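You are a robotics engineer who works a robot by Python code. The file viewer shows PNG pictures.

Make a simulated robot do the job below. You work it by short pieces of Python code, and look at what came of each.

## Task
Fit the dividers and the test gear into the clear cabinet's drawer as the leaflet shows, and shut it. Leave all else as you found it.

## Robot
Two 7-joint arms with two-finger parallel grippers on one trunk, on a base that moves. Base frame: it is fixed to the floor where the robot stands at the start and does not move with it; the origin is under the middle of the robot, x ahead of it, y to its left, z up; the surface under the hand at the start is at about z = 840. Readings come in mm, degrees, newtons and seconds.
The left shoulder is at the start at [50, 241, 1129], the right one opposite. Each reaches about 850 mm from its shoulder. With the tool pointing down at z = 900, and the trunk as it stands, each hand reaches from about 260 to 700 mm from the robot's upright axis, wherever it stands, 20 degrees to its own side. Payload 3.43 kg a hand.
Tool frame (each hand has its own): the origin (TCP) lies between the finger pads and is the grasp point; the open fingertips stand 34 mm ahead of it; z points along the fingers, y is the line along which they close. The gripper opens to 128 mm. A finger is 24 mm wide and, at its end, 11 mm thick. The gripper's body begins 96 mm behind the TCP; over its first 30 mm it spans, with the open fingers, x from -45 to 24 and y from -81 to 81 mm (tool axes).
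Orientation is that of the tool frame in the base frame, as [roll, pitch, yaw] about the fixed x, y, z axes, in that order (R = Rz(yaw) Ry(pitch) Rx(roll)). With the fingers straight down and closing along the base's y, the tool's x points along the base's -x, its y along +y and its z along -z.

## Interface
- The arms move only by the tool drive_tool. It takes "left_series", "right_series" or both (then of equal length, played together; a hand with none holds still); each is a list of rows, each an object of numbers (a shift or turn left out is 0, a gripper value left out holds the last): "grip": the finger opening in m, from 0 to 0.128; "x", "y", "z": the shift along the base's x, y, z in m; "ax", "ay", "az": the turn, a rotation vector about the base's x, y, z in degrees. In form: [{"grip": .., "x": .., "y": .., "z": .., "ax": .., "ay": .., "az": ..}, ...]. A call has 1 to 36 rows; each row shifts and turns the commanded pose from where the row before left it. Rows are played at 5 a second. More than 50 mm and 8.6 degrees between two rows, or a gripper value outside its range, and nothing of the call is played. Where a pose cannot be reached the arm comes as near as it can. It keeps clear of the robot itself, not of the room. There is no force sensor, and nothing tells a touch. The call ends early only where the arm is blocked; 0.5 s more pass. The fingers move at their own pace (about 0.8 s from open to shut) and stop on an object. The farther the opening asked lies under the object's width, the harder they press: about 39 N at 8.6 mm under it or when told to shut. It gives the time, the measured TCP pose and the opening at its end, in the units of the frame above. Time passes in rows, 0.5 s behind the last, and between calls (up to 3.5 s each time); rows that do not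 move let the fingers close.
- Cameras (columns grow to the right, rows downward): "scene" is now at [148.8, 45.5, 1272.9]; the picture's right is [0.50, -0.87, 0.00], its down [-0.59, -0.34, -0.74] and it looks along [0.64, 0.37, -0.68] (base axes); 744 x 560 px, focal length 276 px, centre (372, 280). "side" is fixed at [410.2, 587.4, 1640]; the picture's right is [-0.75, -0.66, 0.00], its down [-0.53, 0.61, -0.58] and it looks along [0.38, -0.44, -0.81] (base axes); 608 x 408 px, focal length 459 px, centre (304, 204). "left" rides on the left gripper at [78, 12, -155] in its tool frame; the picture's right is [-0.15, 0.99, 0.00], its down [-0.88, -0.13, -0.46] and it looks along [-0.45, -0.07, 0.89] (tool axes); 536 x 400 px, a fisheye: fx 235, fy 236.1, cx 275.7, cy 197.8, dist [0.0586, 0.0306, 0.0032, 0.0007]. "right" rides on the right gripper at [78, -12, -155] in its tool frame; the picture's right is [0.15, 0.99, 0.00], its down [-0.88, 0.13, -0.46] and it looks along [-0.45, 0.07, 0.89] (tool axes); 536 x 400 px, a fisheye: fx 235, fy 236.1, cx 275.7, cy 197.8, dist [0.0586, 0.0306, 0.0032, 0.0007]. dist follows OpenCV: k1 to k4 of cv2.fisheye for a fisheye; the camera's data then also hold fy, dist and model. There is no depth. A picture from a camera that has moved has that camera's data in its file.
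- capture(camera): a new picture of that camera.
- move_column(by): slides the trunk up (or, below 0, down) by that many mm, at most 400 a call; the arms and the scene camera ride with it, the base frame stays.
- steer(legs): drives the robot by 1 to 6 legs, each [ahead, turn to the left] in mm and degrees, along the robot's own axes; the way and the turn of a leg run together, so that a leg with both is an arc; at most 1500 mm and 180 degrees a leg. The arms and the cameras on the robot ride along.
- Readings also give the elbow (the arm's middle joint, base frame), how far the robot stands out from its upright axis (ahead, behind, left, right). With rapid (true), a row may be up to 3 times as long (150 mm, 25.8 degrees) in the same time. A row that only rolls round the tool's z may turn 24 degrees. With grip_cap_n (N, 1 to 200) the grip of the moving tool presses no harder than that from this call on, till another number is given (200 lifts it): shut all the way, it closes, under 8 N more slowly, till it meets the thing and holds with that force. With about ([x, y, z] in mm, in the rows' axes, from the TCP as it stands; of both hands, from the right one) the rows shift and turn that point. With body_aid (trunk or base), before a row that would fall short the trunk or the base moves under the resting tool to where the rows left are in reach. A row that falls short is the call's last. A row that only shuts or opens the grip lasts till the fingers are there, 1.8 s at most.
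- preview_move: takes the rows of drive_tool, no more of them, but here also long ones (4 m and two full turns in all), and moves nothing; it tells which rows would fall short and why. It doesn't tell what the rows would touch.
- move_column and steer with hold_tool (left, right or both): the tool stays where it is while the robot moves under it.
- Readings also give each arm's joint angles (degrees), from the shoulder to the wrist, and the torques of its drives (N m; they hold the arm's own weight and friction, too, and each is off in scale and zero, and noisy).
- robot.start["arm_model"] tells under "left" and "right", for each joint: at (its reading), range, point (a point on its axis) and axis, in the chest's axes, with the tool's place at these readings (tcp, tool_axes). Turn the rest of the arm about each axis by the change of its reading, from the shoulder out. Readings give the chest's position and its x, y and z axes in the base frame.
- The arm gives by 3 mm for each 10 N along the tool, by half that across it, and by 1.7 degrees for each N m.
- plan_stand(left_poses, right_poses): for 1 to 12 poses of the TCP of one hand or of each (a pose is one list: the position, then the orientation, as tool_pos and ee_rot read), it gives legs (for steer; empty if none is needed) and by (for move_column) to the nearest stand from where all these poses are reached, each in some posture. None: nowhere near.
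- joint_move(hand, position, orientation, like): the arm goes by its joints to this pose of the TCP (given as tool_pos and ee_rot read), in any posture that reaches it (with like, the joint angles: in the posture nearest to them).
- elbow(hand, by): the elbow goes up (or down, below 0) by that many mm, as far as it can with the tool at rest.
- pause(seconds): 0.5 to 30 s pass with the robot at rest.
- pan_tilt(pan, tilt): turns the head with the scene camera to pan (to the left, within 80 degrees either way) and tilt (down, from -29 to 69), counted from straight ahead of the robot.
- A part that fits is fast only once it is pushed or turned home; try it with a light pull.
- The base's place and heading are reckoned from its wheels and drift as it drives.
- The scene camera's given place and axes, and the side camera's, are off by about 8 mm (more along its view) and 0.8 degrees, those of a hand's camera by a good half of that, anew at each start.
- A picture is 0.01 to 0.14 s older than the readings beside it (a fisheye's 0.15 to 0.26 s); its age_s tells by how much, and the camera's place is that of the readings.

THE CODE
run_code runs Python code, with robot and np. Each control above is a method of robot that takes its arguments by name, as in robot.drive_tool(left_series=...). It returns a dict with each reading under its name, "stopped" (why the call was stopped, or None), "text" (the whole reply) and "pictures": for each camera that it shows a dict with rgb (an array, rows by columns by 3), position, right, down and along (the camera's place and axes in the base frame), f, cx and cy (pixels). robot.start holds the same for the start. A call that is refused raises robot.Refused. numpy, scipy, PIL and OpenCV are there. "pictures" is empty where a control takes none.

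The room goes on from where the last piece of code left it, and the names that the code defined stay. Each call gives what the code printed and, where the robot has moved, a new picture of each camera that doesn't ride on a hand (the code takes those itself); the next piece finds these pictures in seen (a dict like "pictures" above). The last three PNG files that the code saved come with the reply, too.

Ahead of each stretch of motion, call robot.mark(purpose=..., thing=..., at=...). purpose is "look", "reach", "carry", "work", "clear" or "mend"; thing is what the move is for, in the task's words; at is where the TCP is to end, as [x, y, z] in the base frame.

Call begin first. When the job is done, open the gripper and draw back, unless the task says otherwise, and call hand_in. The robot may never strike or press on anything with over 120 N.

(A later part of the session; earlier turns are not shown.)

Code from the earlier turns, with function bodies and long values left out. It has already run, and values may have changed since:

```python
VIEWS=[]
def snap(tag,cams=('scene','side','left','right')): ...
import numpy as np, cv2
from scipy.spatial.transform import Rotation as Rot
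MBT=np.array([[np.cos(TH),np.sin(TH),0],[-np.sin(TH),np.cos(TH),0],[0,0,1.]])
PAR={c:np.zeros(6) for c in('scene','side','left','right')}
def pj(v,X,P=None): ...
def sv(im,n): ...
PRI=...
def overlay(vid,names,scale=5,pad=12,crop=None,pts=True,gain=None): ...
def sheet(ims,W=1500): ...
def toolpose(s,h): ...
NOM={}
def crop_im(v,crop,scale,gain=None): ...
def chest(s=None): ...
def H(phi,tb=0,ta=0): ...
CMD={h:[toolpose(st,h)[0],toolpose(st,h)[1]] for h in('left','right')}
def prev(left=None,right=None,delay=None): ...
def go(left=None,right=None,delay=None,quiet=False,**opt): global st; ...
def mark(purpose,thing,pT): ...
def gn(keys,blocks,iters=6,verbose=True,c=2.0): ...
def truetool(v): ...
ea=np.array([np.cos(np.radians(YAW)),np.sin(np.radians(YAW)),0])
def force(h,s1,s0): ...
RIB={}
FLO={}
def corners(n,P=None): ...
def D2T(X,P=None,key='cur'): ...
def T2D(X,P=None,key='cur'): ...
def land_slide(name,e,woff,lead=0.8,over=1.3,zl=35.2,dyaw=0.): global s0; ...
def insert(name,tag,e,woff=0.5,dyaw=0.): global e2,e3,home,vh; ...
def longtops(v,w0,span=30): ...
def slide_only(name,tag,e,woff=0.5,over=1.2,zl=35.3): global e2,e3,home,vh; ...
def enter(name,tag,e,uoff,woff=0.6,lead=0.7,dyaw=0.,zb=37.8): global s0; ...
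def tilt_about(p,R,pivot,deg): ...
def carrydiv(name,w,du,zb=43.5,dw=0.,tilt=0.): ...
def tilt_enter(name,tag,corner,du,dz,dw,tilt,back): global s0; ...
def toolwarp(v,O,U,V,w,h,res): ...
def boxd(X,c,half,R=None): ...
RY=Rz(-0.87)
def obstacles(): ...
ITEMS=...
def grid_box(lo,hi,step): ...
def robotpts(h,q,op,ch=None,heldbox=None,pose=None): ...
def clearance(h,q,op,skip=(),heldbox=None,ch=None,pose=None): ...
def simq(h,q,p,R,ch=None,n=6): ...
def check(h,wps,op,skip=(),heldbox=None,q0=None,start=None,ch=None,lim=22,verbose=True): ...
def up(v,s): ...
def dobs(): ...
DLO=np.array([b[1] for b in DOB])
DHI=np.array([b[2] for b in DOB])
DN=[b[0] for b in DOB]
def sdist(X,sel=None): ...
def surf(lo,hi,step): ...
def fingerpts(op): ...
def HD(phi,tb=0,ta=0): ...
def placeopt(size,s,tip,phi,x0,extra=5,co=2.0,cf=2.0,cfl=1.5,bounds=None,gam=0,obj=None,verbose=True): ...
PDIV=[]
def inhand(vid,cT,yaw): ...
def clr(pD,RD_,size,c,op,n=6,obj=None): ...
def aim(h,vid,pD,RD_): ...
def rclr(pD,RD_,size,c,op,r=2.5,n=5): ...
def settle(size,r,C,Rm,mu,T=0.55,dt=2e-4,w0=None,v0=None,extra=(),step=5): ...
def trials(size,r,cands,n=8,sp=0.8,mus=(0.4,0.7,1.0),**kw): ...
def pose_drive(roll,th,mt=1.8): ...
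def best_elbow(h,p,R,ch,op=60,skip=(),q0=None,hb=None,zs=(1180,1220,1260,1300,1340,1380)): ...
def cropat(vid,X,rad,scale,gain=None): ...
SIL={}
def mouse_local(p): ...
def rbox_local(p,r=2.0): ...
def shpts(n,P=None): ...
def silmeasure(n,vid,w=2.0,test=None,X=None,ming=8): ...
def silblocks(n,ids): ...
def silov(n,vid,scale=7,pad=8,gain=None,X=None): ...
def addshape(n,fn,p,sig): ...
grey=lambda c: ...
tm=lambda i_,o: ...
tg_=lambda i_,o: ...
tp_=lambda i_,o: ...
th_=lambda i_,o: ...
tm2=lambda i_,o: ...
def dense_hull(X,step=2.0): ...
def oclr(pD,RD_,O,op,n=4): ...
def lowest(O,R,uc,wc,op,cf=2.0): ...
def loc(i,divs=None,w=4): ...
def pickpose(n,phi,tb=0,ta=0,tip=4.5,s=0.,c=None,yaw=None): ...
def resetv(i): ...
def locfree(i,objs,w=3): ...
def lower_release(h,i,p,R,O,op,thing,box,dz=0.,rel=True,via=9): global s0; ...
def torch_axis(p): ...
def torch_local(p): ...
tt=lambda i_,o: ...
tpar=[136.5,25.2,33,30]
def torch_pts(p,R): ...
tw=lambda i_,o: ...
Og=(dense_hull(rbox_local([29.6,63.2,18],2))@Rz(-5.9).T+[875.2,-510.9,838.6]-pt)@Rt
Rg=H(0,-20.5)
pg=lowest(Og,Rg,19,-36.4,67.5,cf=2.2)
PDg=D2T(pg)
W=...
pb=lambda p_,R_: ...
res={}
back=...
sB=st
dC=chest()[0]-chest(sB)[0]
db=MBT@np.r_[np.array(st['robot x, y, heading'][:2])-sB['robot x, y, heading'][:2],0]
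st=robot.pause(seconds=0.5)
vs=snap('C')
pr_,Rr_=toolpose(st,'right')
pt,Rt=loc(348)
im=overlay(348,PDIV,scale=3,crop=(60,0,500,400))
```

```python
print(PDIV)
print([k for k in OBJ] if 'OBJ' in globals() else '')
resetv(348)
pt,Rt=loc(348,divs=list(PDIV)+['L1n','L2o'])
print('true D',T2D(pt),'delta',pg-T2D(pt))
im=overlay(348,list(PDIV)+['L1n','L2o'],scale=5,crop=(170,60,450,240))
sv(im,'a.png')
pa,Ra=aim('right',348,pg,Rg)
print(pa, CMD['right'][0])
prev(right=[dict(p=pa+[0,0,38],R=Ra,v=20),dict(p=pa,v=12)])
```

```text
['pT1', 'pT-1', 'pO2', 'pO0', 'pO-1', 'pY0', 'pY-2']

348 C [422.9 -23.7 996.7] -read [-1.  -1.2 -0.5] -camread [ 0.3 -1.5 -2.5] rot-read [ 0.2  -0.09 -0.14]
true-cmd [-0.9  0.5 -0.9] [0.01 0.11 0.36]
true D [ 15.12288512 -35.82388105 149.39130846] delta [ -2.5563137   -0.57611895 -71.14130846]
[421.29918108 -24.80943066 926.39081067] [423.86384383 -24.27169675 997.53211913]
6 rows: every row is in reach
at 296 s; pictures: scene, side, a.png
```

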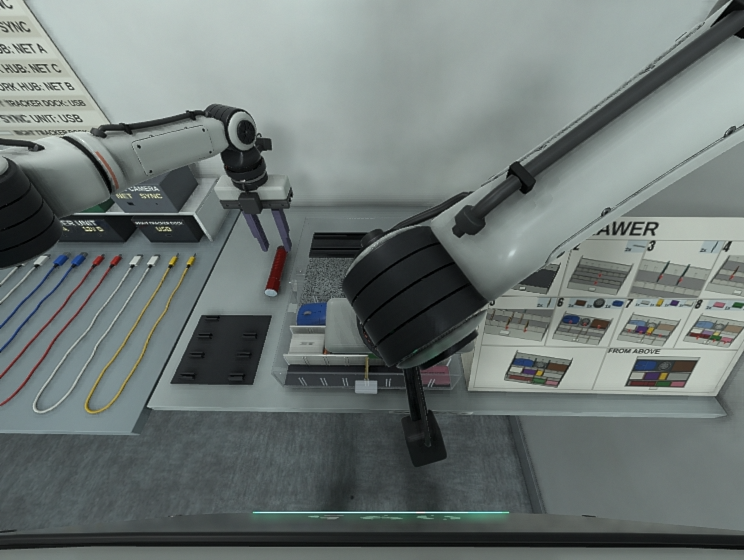

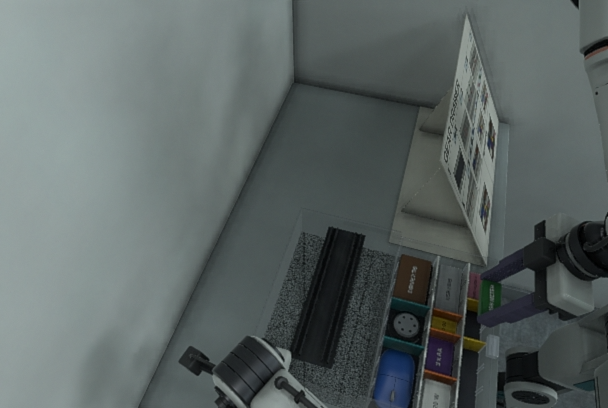

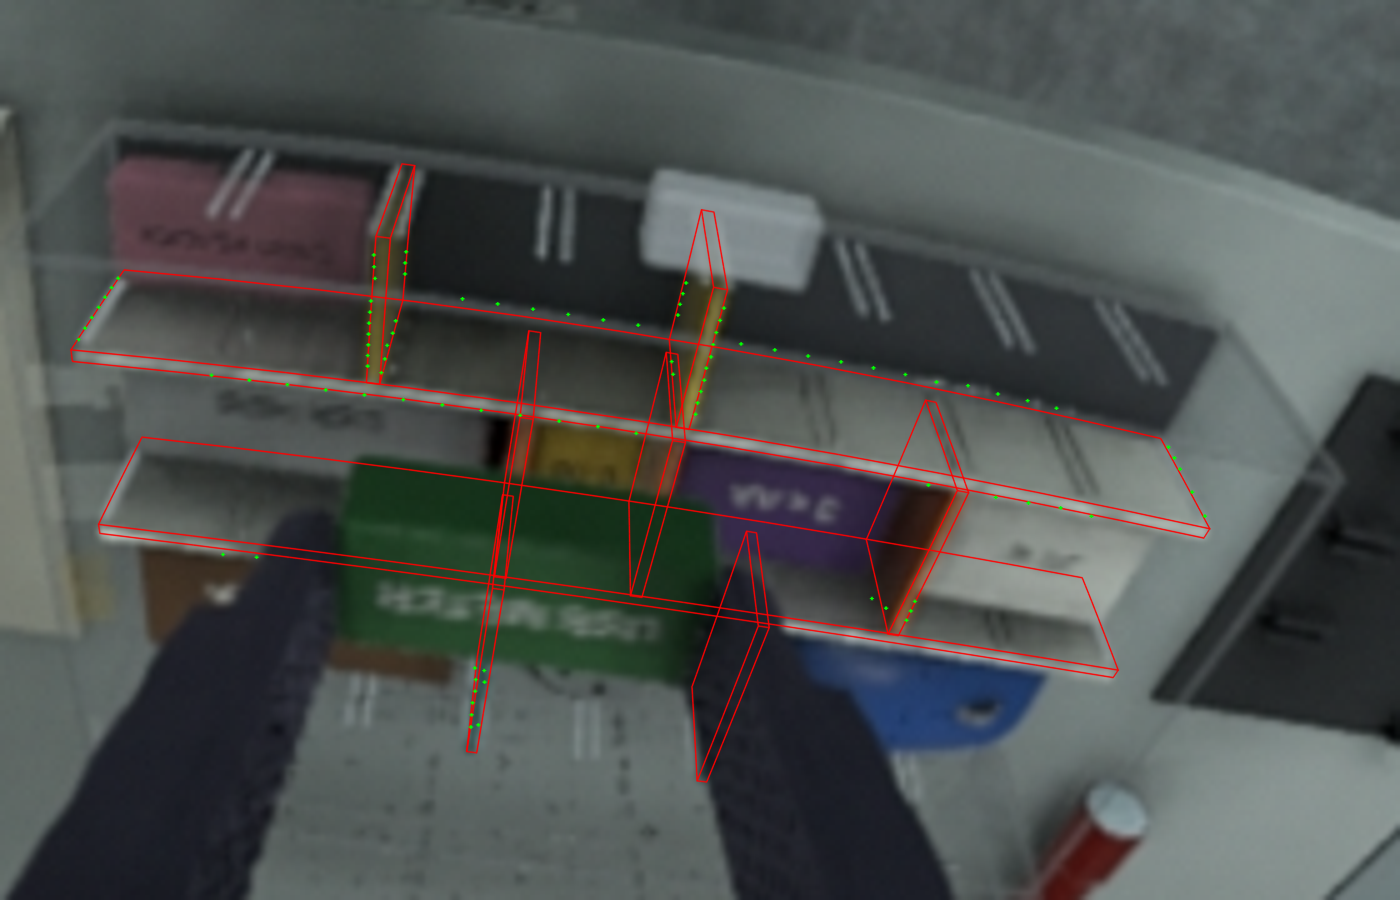

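```python
for n in ['L1n','L2o','pY0','pY-2']:
    X=np.array([T2D(x) for x in corners(n)]); print(n,np.round(X.min(0),1),np.round(X.max(0),1))
print(PAR['v348'],PRI.get('v348'))
print({k:(np.round(DLO[i],1).tolist(),np.round(DHI[i],1).tolist()) for i,k in enumerate(DN) if not k.startswith('r')})
```

```text
L1n [  36.8 -146.2   -1.2] [ 41.6 144.1  40.8]
L2o [  91.6 -145.3   -1.4] [ 96.3 145.   40.5]
pY0 [ 0.2 -1.6 -0. ] [37.6  1.6 40. ]
pY-2 [  0.2 -74.3  -0. ] [ 37.6 -71.2  40. ]
[ 0.13923485 -0.70420539  1.83899612 -0.11767549  0.01324201  0.17231183] (array([0., 0., 0., 0., 0., 0.]), array([0.8 , 0.8 , 0.8 , 0.12, 0.12, 0.12]))
{'floor': ([-3.0, -145.1, -10.0], [168.8, 145.1, 0.0]), 'front': ([-3.0, -148.1, 0.0], [0.0, 148.1, 68.5]), 'back': ([165.8, -148.1, 0.0], [168.8, 148.1, 68.0]), 'left': ([-3.0, 145.1, 0.0], [175.8, 148.1, 68.0]), 'cab': ([170.8, -153.0, -5.0], [362.7, 153.0, 73.7]), 'L1': ([37.9, -145.1, 0.0], [40.9, 145.1, 40.0]), 'srib': ([90.4, -145.1, 0.0], [98.4, -142.9, 38.0]), 'L2': ([92.9, -145.1, 0.0], [95.9, 145.1, 40.0]), 'T1': ([96.0, 34.9, 0.0], [165.8, 37.9, 40.0]), 'T-1': ([96.0, -37.9, 0.0], [165.8, -34.9, 40.0]), 'O2': ([40.9, 71.3, 0.0], [92.9, 74.3, 40.0]), 'O0': ([40.9, -1.5, 0.0], [92.9, 1.5, 40.0]), 'O-1': ([40.9, -37.9, 0.0], [92.9, -34.9, 40.0]), 'Y0': ([0.0, -1.5, 0.0], [37.9, 1.5, 40.0]), 'Y-2': ([0.0, -74.3, 0.0], [37.9, -71.3, 40.0])}
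at 296 s; pictures: none, as the robot has not moved
```

```python
def dov(vid,crop,scale,extra=(),gain=None,names=('front','L1','L2','Y0','Y-2','left')):
    v=VIEWS[vid]; im=crop_im(v,crop,scale,gain).copy()
    tf=lambda q:np.round(((q+.5-np.array(crop[:2]))*scale-.5)*16).astype(np.int32)
    def ln(P,Q,col):
        X=np.array(P,float)+(np.array(Q,float)-np.array(P,float))*np.linspace(0,1,30)[:,None]
        q=pj(v,D2T(X))
        for k in range(0,29,2): cv2.polylines(im,[tf(q[k:k+2])],False,col,1,cv2.LINE_AA,4)
    for w_ in(-145.1,145.1):
        ln([0,w_,0],[165.8,w_,0],(255,0,0)); ln([0,w_,68.3],[165.8,w_,68.3],(0,255,255)); ln([0,w_,0],[0,w_,68.3],(0,255,255))
    ln([0,-145.1,0],[0,145.1,0],(255,0,0)); ln([0,-145.1,68.3],[0,145.1,68.3],(0,255,255)); ln([-3,-148.1,68.3],[-3,148.1,68.3],(0,255,255))
    ln([37.9,-145.1,0],[37.9,145.1,0],(255,0,0)); ln([37.9,-145.1,40],[37.9,145.1,40],(255,255,0)); ln([40.9,-145.1,40],[40.9,145.1,40],(255,255,0))
    ln([92.9,-145.1,40],[92.9,145.1,40],(255,255,0)); ln([95.9,-145.1,40],[95.9,145.1,40],(255,255,0))
    for w_ in(1.5,-1.5,-71.3,-74.3): ln([0,w_,40],[37.9,w_,40],(255,0,255))
    for X in extra:
        for q in tf(pj(v,X)): cv2.circle(im,tuple(int(x) for x in q),12,(0,255,0),-1,cv2.LINE_AA,4)
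    return im
resetv(348); pt,Rt=loc(348)
print(len(RIB.get(348,[])),[ (k,len(uv)) for k,uv,_ in FLO.get(348,[])])
sv(dov(348,(170,60,450,240),5),'a.png')
```

```text
348 C [422.6 -23.6 996.6] -read [-1.4 -1.1 -0.6] -camread [-0.1 -1.4 -2.5] rot-read [ 0.12  0.03 -0.05]
true-cmd [-1.3  0.7 -0.9] [-0.06  0.23  0.45]
21 [(2, 5), (3, 16)]
at 296 s; pictures: a.png
```

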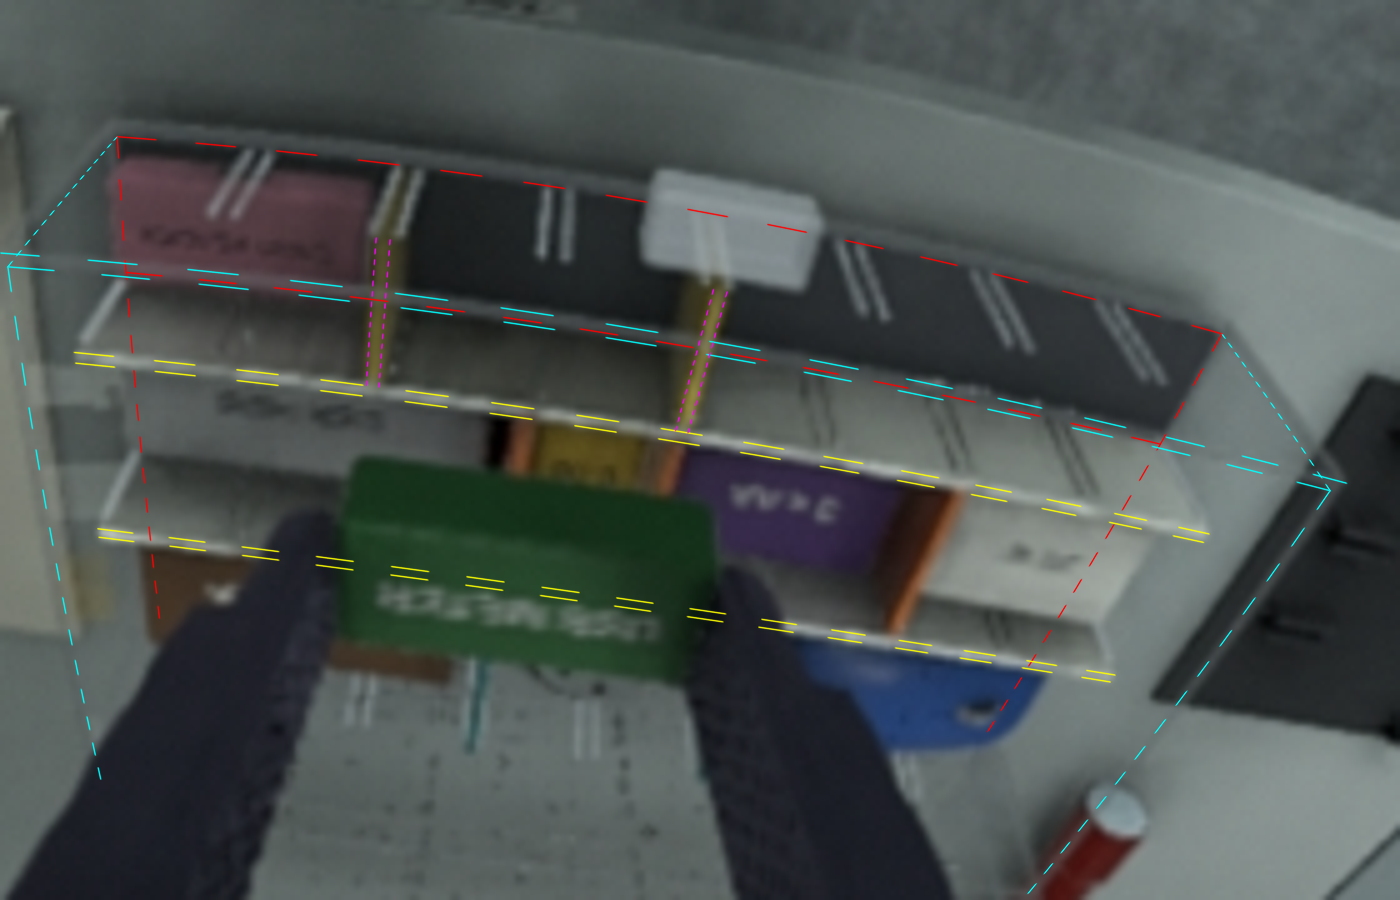

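```python
mark('carry','green meter',D2T(pg))
k=lower_release('right',348,pg,Rg,Og,67.5,'green meter',(3.2,34.7,-69.5,-3.3))
print(k)
```

```text
right cmd [421.7 -24.9 926.4] err [-0.7  0.6 -0.8] [-0.16  0.13  0.39] open 63.2 q [112, 3, -120, 129, 71, -67, 131] elb [ 445. -243. 1328.] tq [12.71, 1.78, 4.44, 1.1, -0.6, -0.38, -0.16]
force [-0.7 -0.7  2.6]
349 green meter_low [420.2 -25.2 926.2] -read [-0.8 -0.9  0.6] -camread [-0.6 -2.  -0.8] rot-read [ 0.02 -0.18 -0.03]
true-cmd [-1.5 -0.3 -0.2] [-0.14 -0.05  0.36]
true-target [-0.2 -1.   0.7] ([('rib', 2.0), ('rib', 2.0), ('Y-2', 2.2), ('rib', 2.3)], [('f:Y0', 3.0), ('f:Y-2', 3.1), ('f:front', 3.8)])
plan [  4.  -69.1  35.4] [33.9 -5.7 53.6]
right cmd [421.7 -24.9 926.4] err [-0.9  0.7 -1. ] [-0.25  0.13  0.35] open 68.2 q [112, 3, -120, 129, 71, -67, 131] elb [ 445. -237. 1323.] tq [13.19, 2.29, 4.46, 0.94, -0.53, -0.21, -0.2]
released
350
at 299 s; pictures: scene, side, a.png
```

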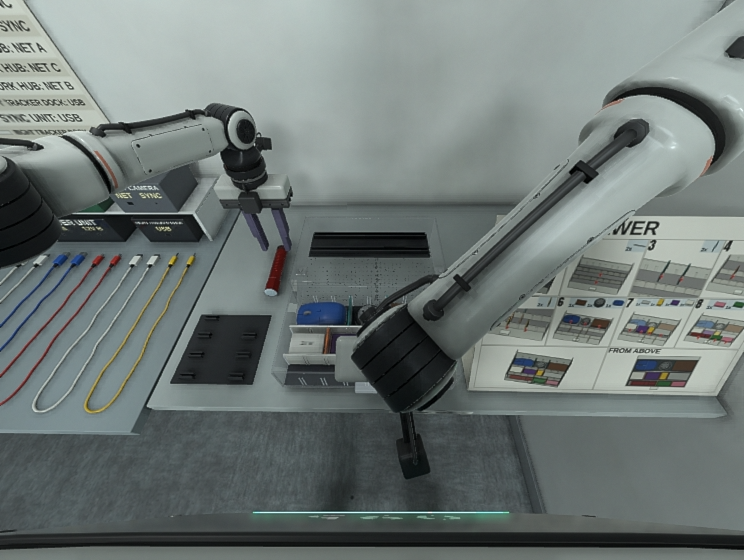

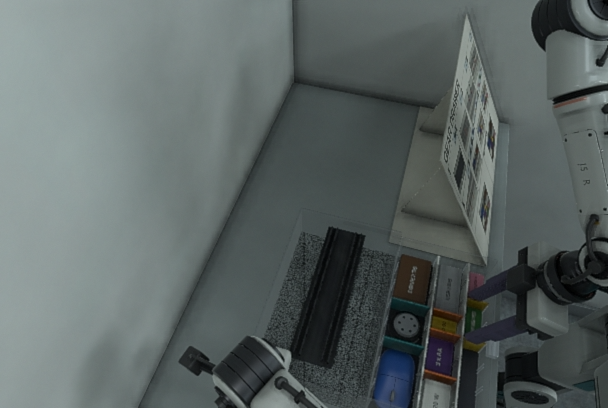

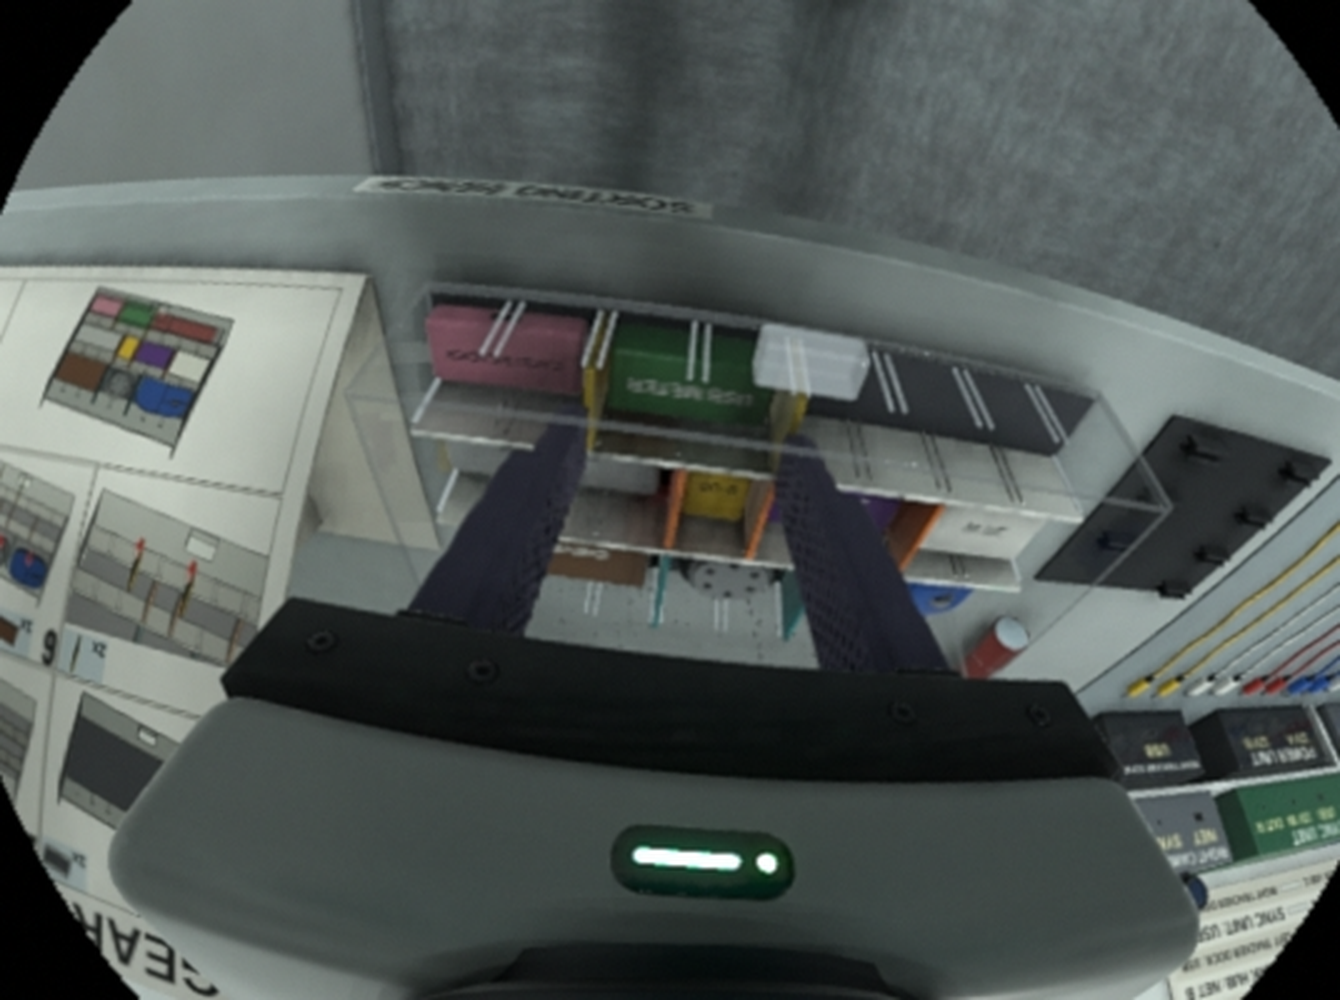

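```python
print(tpar, PAR.get('torch'), PAR['stand3'], PRI['stand3'])
print([k for k in SIL if k[0]=='torch'])
vl=snap('torch_hover',('left',))['left']; print(vl['id'], toolpose(st,'left')[0])
sv(np.array(up(vl,2.5)),'a.png')
```

```text
[136.5, 25.2, 33, 30] [6.76994053e+02 2.25867145e+02 4.05185547e-02 1.35060953e+02
 2.46573332e+01 4.39285554e+01 2.82351764e+01] [-1.43005668 -1.71295822 -0.09760961] (array([-1.43005668, -1.71295822, -0.09760961]), array([3. , 3. , 0.6]))
[('torch', 306), ('torch', 311), ('torch', 250), ('torch', 269), ('torch', 267)]
351 [716.82288632 228.99082875 913.9       ]
at 299 s; pictures: a.png
```

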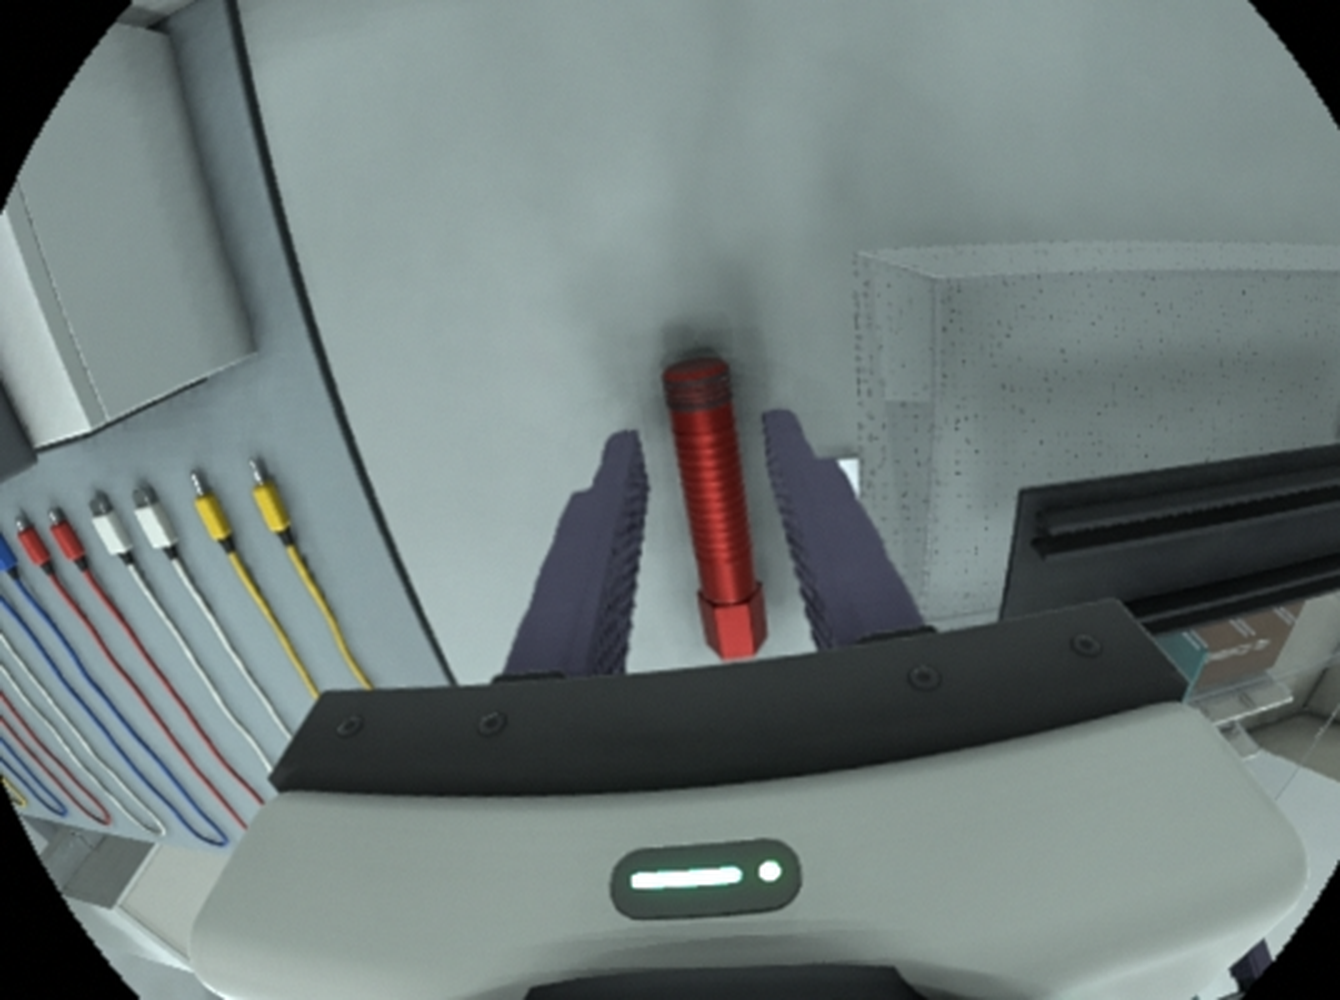

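```python
for k_ in(306,311): print(k_,VIEWS[k_]['cam'],VIEWS[k_]['tag'],np.round(truetool(VIEWS[k_])[0],1) if VIEWS[k_]['cam'] in NOM else '')
PARt0=PAR['torch'].copy()
PRI_t=PRI.get('torch'); print(PRI_t)
PRI['torch']=(PARt0.copy(),np.array([5,5,2,.05,.05,.05,.05]))
for it in range(3):
    for k_ in(347,351): n_=silmeasure('torch',k_,3 if it==0 else 1.5,test=tt)
    gn(['torch'],silblocks('torch',[347,351]),verbose=it==2)
ptl,Rtl=truetool(VIEWS[351]); print('tool',np.round(ptl,1),np.round(Rot.from_matrix(Rtl@H(-180).T).as_rotvec(degrees=True),2),'torch-tool',np.round(PAR['torch'][:2]-ptl[:2],1))
sv(sheet([silov('torch',351,7),silov('torch',347,7)]),'a.png')
PARt1=PAR['torch'].copy(); PAR['torch']=PARt0.copy()
for k_ in (306,311):
    if VIEWS[k_]['cam']=='left':
        gn(['torch'],silblocks('torch',[k_])); print(k_,'torch-tool',np.round(PAR['torch'][:2]-truetool(VIEWS[k_])[0][:2],1))
PAR['torch']=PARt1.copy()
```

```text
306 left ye_hover [825.1 123.1 908.3]
311 left pu_hover [811.  209.3 902.9]
(array([679., 227.,   0., 138.,  25.,  32.,  29.]), array([6., 6., 5., 5., 2., 5., 3.]))
torch [668.65, 226.32, 0.65, 135.07, 24.62, 43.93, 28.27] +- [0.2, 0.05, 0.05, 0.05, 0.05, 0.05, 0.05]
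tool [716.5 226.9 913.8] [-0.02  0.05  0.01] torch-tool [-47.9  -0.6]
torch [676.76, 225.73, 0.21, 135.08, 24.66, 43.93, 28.27] +- [0.12, 0.06, 0.06, 0.05, 0.05, 0.05, 0.05]
306 torch-tool [-148.3  102.7]
torch [677.25, 225.65, 0.21, 135.07, 24.6, 43.93, 28.26] +- [0.13, 0.07, 0.07, 0.05, 0.05, 0.05, 0.05]
311 torch-tool [-133.7   16.4]
at 299 s; pictures: a.png
```

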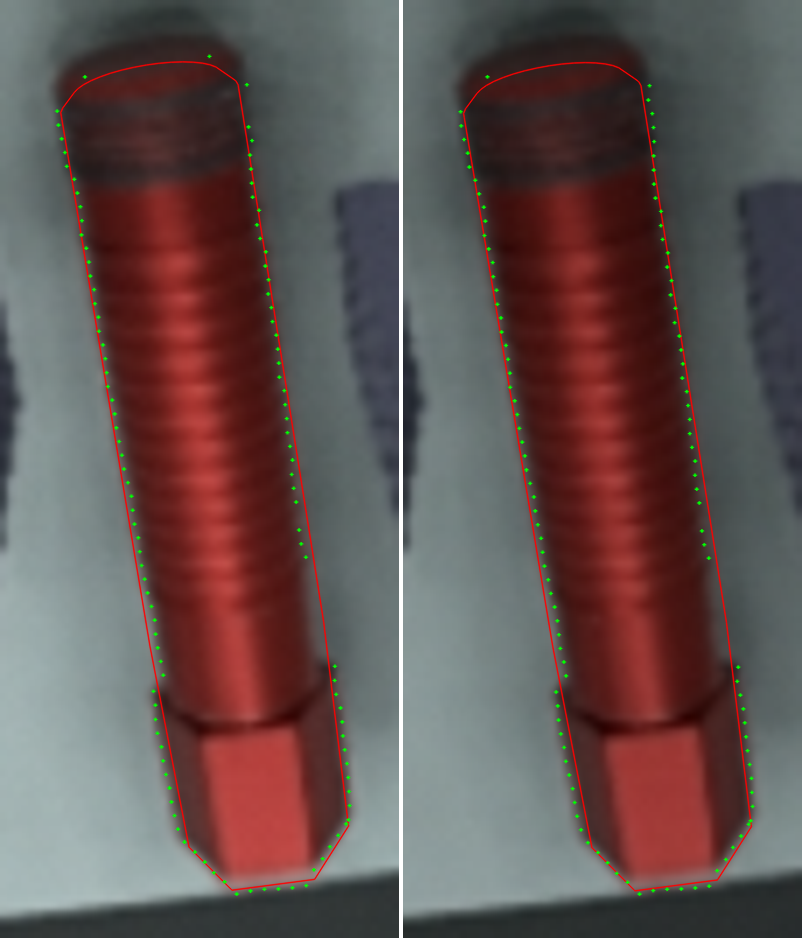

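```python
L=[(i,v['tag'],v['stand'],np.round(toolpose(v['st'],'left')[0],1).tolist()) for i,v in (VIEWS.items() if isinstance(VIEWS,dict) else enumerate(VIEWS)) if v['cam']=='left' and i>=325]
for l in L: print(l)
ids=[l[0] for l in L][-4:]
PAR['torch']=PARt0.copy()
ims=[]
for i in ids:
    v=VIEWS[i]; crop=(235,125,335,275); im=crop_im(v,crop,4).copy()
    X=torch_local(np.array(tpar,float))+[676.3,225.9,838.6]
    q=pj(v,X); tf=lambda z:np.round(((z+.5-np.array(crop[:2]))*4-.5)*16).astype(np.int32)
    cv2.polylines(im,[tf(cv2.convexHull(q.astype(np.float32))[:,0])],True,(0,255,0),1,cv2.LINE_AA,4); ims.append(im)
    print(i,np.round(truetool(v)[0],1))
sv(sheet(ims,1700),'a.png')
```

```text
(337, 'pk_rel', 2, [719.9, 228.2, 914.1])
(344, 'preC', 2, [719.9, 228.5, 913.9])
(347, 'C', 3, [716.9, 228.9, 913.9])
(351, 'torch_hover', 3, [716.8, 229.0, 913.9])
337 [718.8 225.9 914.3]
344 [718.9 226.2 914.1]
347 [716.6 226.9 913.8]
351 [716.5 226.9 913.8]
at 299 s; pictures: a.png
```

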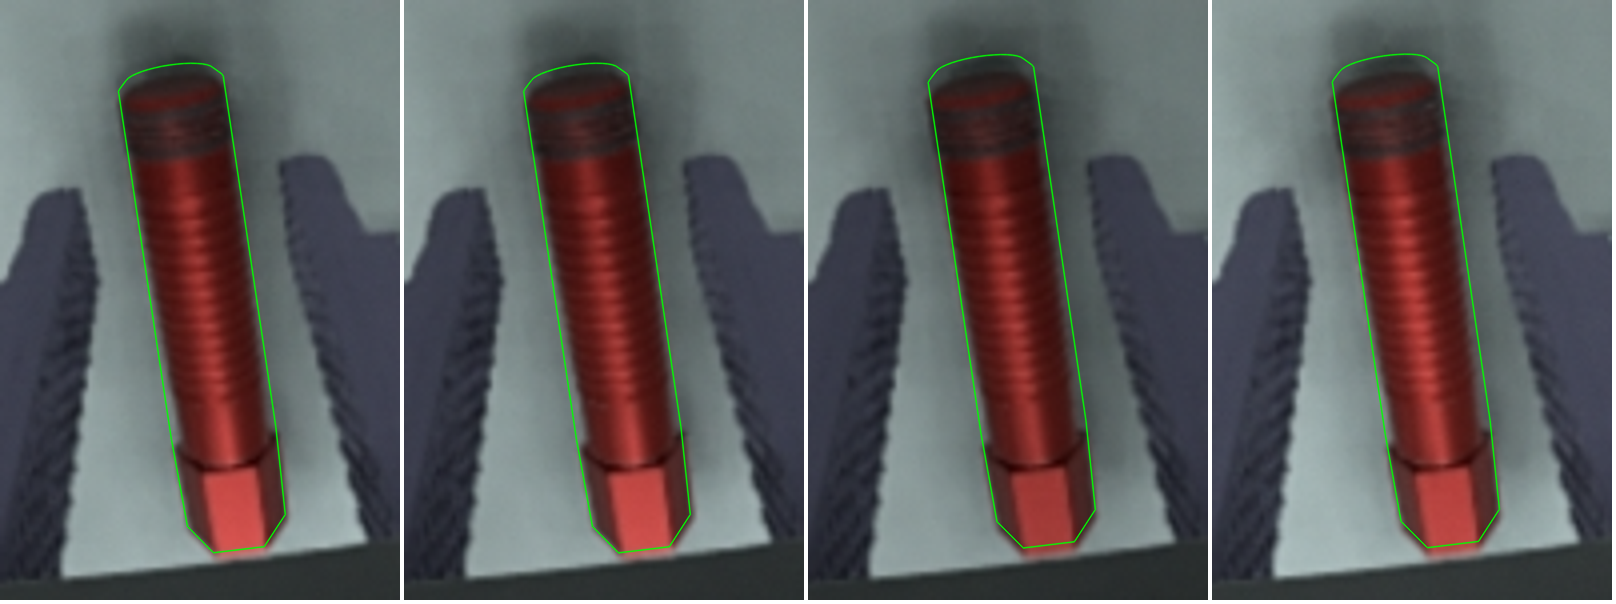

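```python
PAR['torch']=PARt0.copy()
# torch relative to the left tool now: centre 44.4 mm toward the robot
pk2=np.array([676.3-2,225.9,880.6]); Ot=torch_pts(pk2,H(-180))
print('in hand',np.round(Ot.min(0),1),np.round(Ot.max(0),1))
for tb in (0,20,25,30,35,40,45):
    for uc in (19.5,21):
        R=H(-90,tb,0); p=lowest(Ot,R,uc,73.3,29.5); Q=p+Ot@R.T
        print(tb,uc,np.round(p,1),np.round(Q.min(0),1),np.round(Q.max(0),1),oclr(p,R,Ot,29.5,2))
```

```text
in hand [-66.2 -15.   15.9] [70.2 15.  42. ]
0 19.5 [ 19.5  71.3 104.8] [ 4.5  5.  62.8] [ 34.5 141.6  88.9] ([('left', 3.6), ('front', 7.5)], [('f:front', 2.2), ('f:L1', 30.8), ('f:O2', 30.8)])
0 21 [ 21.   71.3 104.8] [ 6.   5.  62.8] [ 36.  141.6  88.9] ([('left', 3.6), ('front', 8.8)], [('f:front', 2.2), ('f:L1', 30.8), ('f:O2', 30.8)])
20 19.5 [29.4 71.3 96.2] [ 5.4  5.1 54.2] [ 33.6 141.5  83.9] ([('left', 3.6), ('front', 6.3)], [('f:front', 2.2), ('f:O2', 15.7), ('f:L1', 15.7)])
20 21 [30.9 71.3 95.5] [ 6.9  5.1 53.5] [ 35.1 141.5  83.1] ([('left', 3.6), ('front', 7.6)], [('f:front', 2.0), ('f:O2', 14.9), ('f:L1', 15.1)])
25 19.5 [31.7 71.3 93.5] [ 5.9  5.  52.3] [ 33.1 141.6  82.3] ([('left', 3.6), ('front', 6.3)], [('f:front', 2.1), ('f:L1', 12.0), ('f:O2', 12.0)])
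25 21 [33.2 71.3 92.8] [ 7.4  5.  51.5] [ 34.6 141.6  81.5] ([('left', 3.6), ('front', 7.7)], [('f:front', 2.1), ('f:O2', 11.3), ('f:L1', 11.3)])
30 19.5 [34.  71.3 90.5] [ 6.5  5.  50.4] [ 32.5 141.6  80.5] ([('left', 3.6), ('front', 6.5)], [('f:front', 2.1), ('f:L1', 8.4), ('f:O2', 8.7)])
30 21 [35.5 71.3 89.8] [ 8.   5.  49.6] [ 34.  141.6  79.7] ([('left', 3.6), ('front', 8.0)], [('f:front', 2.2), ('f:L1', 7.7), ('f:O2', 7.7)])
35 19.5 [36.1 71.3 87.2] [ 5.9  5.  48.5] [ 33.1 141.6  78.5] ([('left', 3.6), ('front', 5.9)], [('f:front', 2.1), ('f:L1', 5.0), ('f:O2', 6.1)])
35 21 [37.6 71.3 86.2] [ 7.4  5.  47.5] [ 34.6 141.6  77.5] ([('left', 3.6), ('front', 7.4)], [('f:front', 2.1), ('f:L1', 3.9), ('f:O2', 4.5)])
40 19.5 [38.1 71.3 83.5] [ 5.4  5.  46.5] [ 33.6 141.6  76.1] ([('left', 3.6), ('front', 5.4)], [('f:front', 2.0), ('f:L1', 2.6), ('f:rib', 4.2)])
40 21 [39.6 71.3 84.2] [ 6.9  5.  47.3] [ 35.1 141.6  76.9] ([('left', 3.6), ('front', 6.9)], [('f:L1', 2.1), ('f:front', 3.6), ('f:O2', 4.3)])
45 19.5 [40.  71.3 80.5] [ 5.   5.  45.5] [ 34.  141.6  74.6] ([('left', 3.6), ('front', 5.0)], [('f:L1', 2.0), ('f:rib', 2.5), ('f:front', 2.8)])
45 21 [41.5 71.3 82.2] [ 6.5  5.  47.2] [ 35.5 141.6  76.3] ([('left', 3.6), ('front', 6.5)], [('f:L1', 2.1), ('f:rib', 3.4), ('f:front', 5.1)])
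at 299 s; pictures: none, as the robot has not moved
```

```python
print(ITEMS.keys())
for n in list(ITEMS):
    if n!='torch': ITEMS.pop(n)
Rt_D=H(-90,35,0); pt_D=lowest(Ot,Rt_D,20.5,73.3,29.5); PDt=D2T(pt_D); RDt=RY@Rt_D; print(pt_D,PDt)
# left: reach, lift, carry
offL=CMD['left'][0]-np.array([676.3+44.4,226.6,912.7]); print('offL',offL)
gL=pk2+offL
qL=check('left',[dict(p=gL+[0,0,14],v=25,r=6),dict(p=gL,v=12)],42.5,skip=('torch','table'))
wl=[dict(p=gL+[0,0,45],v=25),dict(p=gL+[-30,-5,105],R=H(-172),r=15),dict(p=PDt+[35,20,95],R=RY@H(-100,28),r=15),dict(p=PDt+[0,0,36],R=RDt,v=30),dict(p=PDt,v=12)]
qL2=check('left',wl,25.2,skip=('torch','table'),heldbox=Ot[::12],q0=qL,start=(gL,H(-180)),lim=30)
# right: draw back, wait, push
for tb in(0,8):
    RW=RY@H(0,tb); PW=np.array([372.,-30,985])
    qR=check('right',[dict(p=CMD['right'][0]+[0,0,42],v=22,r=6),dict(p=PW,R=RW)],68,lim=15)
    P1=np.array([366.,13,906]); qR2=check('right',[dict(p=P1+[0,-6,30],r=8),dict(p=P1)],0,q0=qR,start=(PW,RW),lim=25)
    qR3=check('right',[dict(p=P1+ea*187)],0,q0=qR2,start=(P1,RW),lim=25,skip=[k for k in obstacles() if k not in('cabinet','rack','leaflet','table')])
    PL=robotpts('left',qL2,29.5); PRr=robotpts('right',qR,0)
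    dd=sorted([(round(float((np.linalg.norm(X[:,None]-Y[None],axis=2)-np.broadcast_to(r1,len(X))[:,None]-np.broadcast_to(r2,len(Y))[None]).min())),a_,b_) for a_,X,r1 in PL for b_,Y,r2 in PRr])[:4]; print(dd)
    prev(right=[dict(p=CMD['right'][0]+[0,0,42],v=22,r=6),dict(p=PW,R=RW),dict(p=P1+[0,-6,30],r=8),dict(p=P1),dict(p=P1+ea*187)])
prev(left=[dict(p=gL+[0,0,14],v=25,r=6),dict(p=gL,v=12)]+wl)
```

```text
dict_keys(['torch'])
[37.10353752 71.3        86.5       ] [446.51252508  83.0483814  933.78211913]
offL [-5.9 -0.4  2.3]
left 4 rows; ik err 0.0 q [86, 31, -103, 68, 93, -75, -143] elbow [ 424.  383. 1195.] 
    []
left 20 rows; ik err 0.0 q [91, 21, -108, 88, 123, -89, -31] elbow [ 446.  333. 1218.] 
    [('held', 'dleft', 3.6, 19), ('finger', 'L1', 5.2, 19), ('finger', 'O2', 6.5, 19), ('held', 'dfront', 6.9, 19), ('finger', 'dfront', 7.3, 19), ('held', 'Y0', 10.0, 19), ('held', 'L1', 15.1, 19), ('held', 'O0', 17.2, 19), ('held', 'O2', 18.3, 19)]
right 5 rows; ik err 0.0 q [114, 14, -108, 127, 102, -67, 108] elbow [ 434. -302. 1334.] 
    [('finger', 'dfront', 10.5, 0), ('finger', 'Y-2', 13.6, 0), ('finger', 'Y0', 13.6, 0)]
right 3 rows; ik err 0.0 q [105, 2, -116, 119, 91, -61, 115] elbow [ 454. -235. 1287.] 
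    []
right 5 rows; ik err 0.0 q [99, 5, -115, 84, 102, -67, 75] elbow [ 460. -252. 1255.] 
    [('finger', 'cabinet', 16.0, 4)]
[(38, 'body', 'body'), (79, 'body', 'finger'), (82, 'finger', 'body'), (91, 'wrist', 'body')]
13 rows: every row is in reach
right 6 rows; ik err 0.0 q [110, 16, -108, 122, 110, -69, 98] elbow [ 438. -313. 1317.] 
    [('finger', 'dfront', 10.5, 0), ('finger', 'Y-2', 13.6, 0), ('finger', 'Y0', 13.6, 0)]
right 3 rows; ik err 0.0 q [102, 5, -115, 114, 100, -62, 104] elbow [ 457. -251. 1272.] 
    []
right 5 rows; ik err 0.0 q [95, 4, -113, 75, 109, -73, 66] elbow [ 461. -246. 1238.] 
    [('finger', 'cabinet', 13.7, 4)]
[(23, 'body', 'body'), (69, 'finger', 'body'), (71, 'body', 'finger'), (76, 'body', 'wrist')]
14 rows: every row is in reach
24 rows: every row is in reach
at 299 s; pictures: scene, side
```

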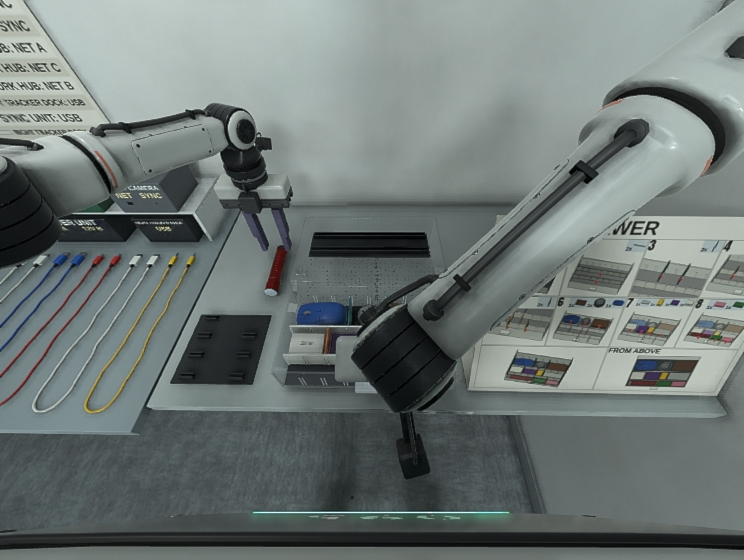

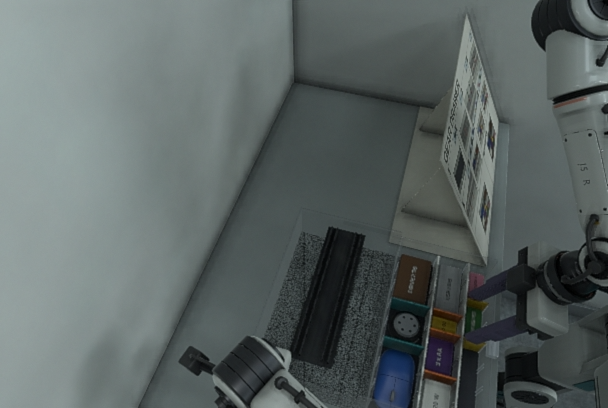

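```python
PW=np.array([370.,-45,975]); RW=RY@H(0,-3)
mark('clear','green meter',PW)
go(right=[dict(p=CMD['right'][0]+[0,0,40],v=22,r=5),dict(p=PW,R=RW,g=0.5)])
mark('reach','torch',pk2)
s0=st
go(left=[dict(p=gL+[0,0,12],v=26,r=5),dict(p=gL,v=12),dict(n=1)])
print('force',np.round(force('left',st,s0)[:3],1))
go(left=[dict(g=0)],grip_cap_n=30)
vt=snap('torch_grip',('left','right'))
sv(np.array(up(vt['left'],2.5)),'a.png'); sv(np.array(up(vt['right'],2.5)),'b.png')
```

```text
right cmd [370. -45. 975.] err [-0.9  0.6  0.2] [0.31 0.5  0.48] open 31.6 q [114, 16, -110, 131, 97, -66, 111] elb [ 431. -310. 1335.] tq [12.83, 0.94, 5.16, 0.13, -0.34, 0.0, -0.15]
left cmd [668.4 225.5 882.9] err [ 3.4  2.3 -3. ] [-0.   0.1  0.1] open 42.5 q [85, 31, -102, 67, 92, -76, -144] elb [ 420.  382. 1189.] tq [11.21, -0.84, 6.24, -0.63, -0.03, -0.19, 0.08]
force [-0.5 -0.2  0.6]
left cmd [668.4 225.5 882.9] err [ 3.5  2.3 -3. ] [-0.   0.1  0.1] open 25.1 q [85, 31, -102, 67, 92, -76, -144] elb [ 420.  382. 1189.] tq [11.17, -0.37, 5.93, -0.27, -0.14, -0.12, 0.1]
at 303 s; pictures: scene, side, a.png, b.png
```

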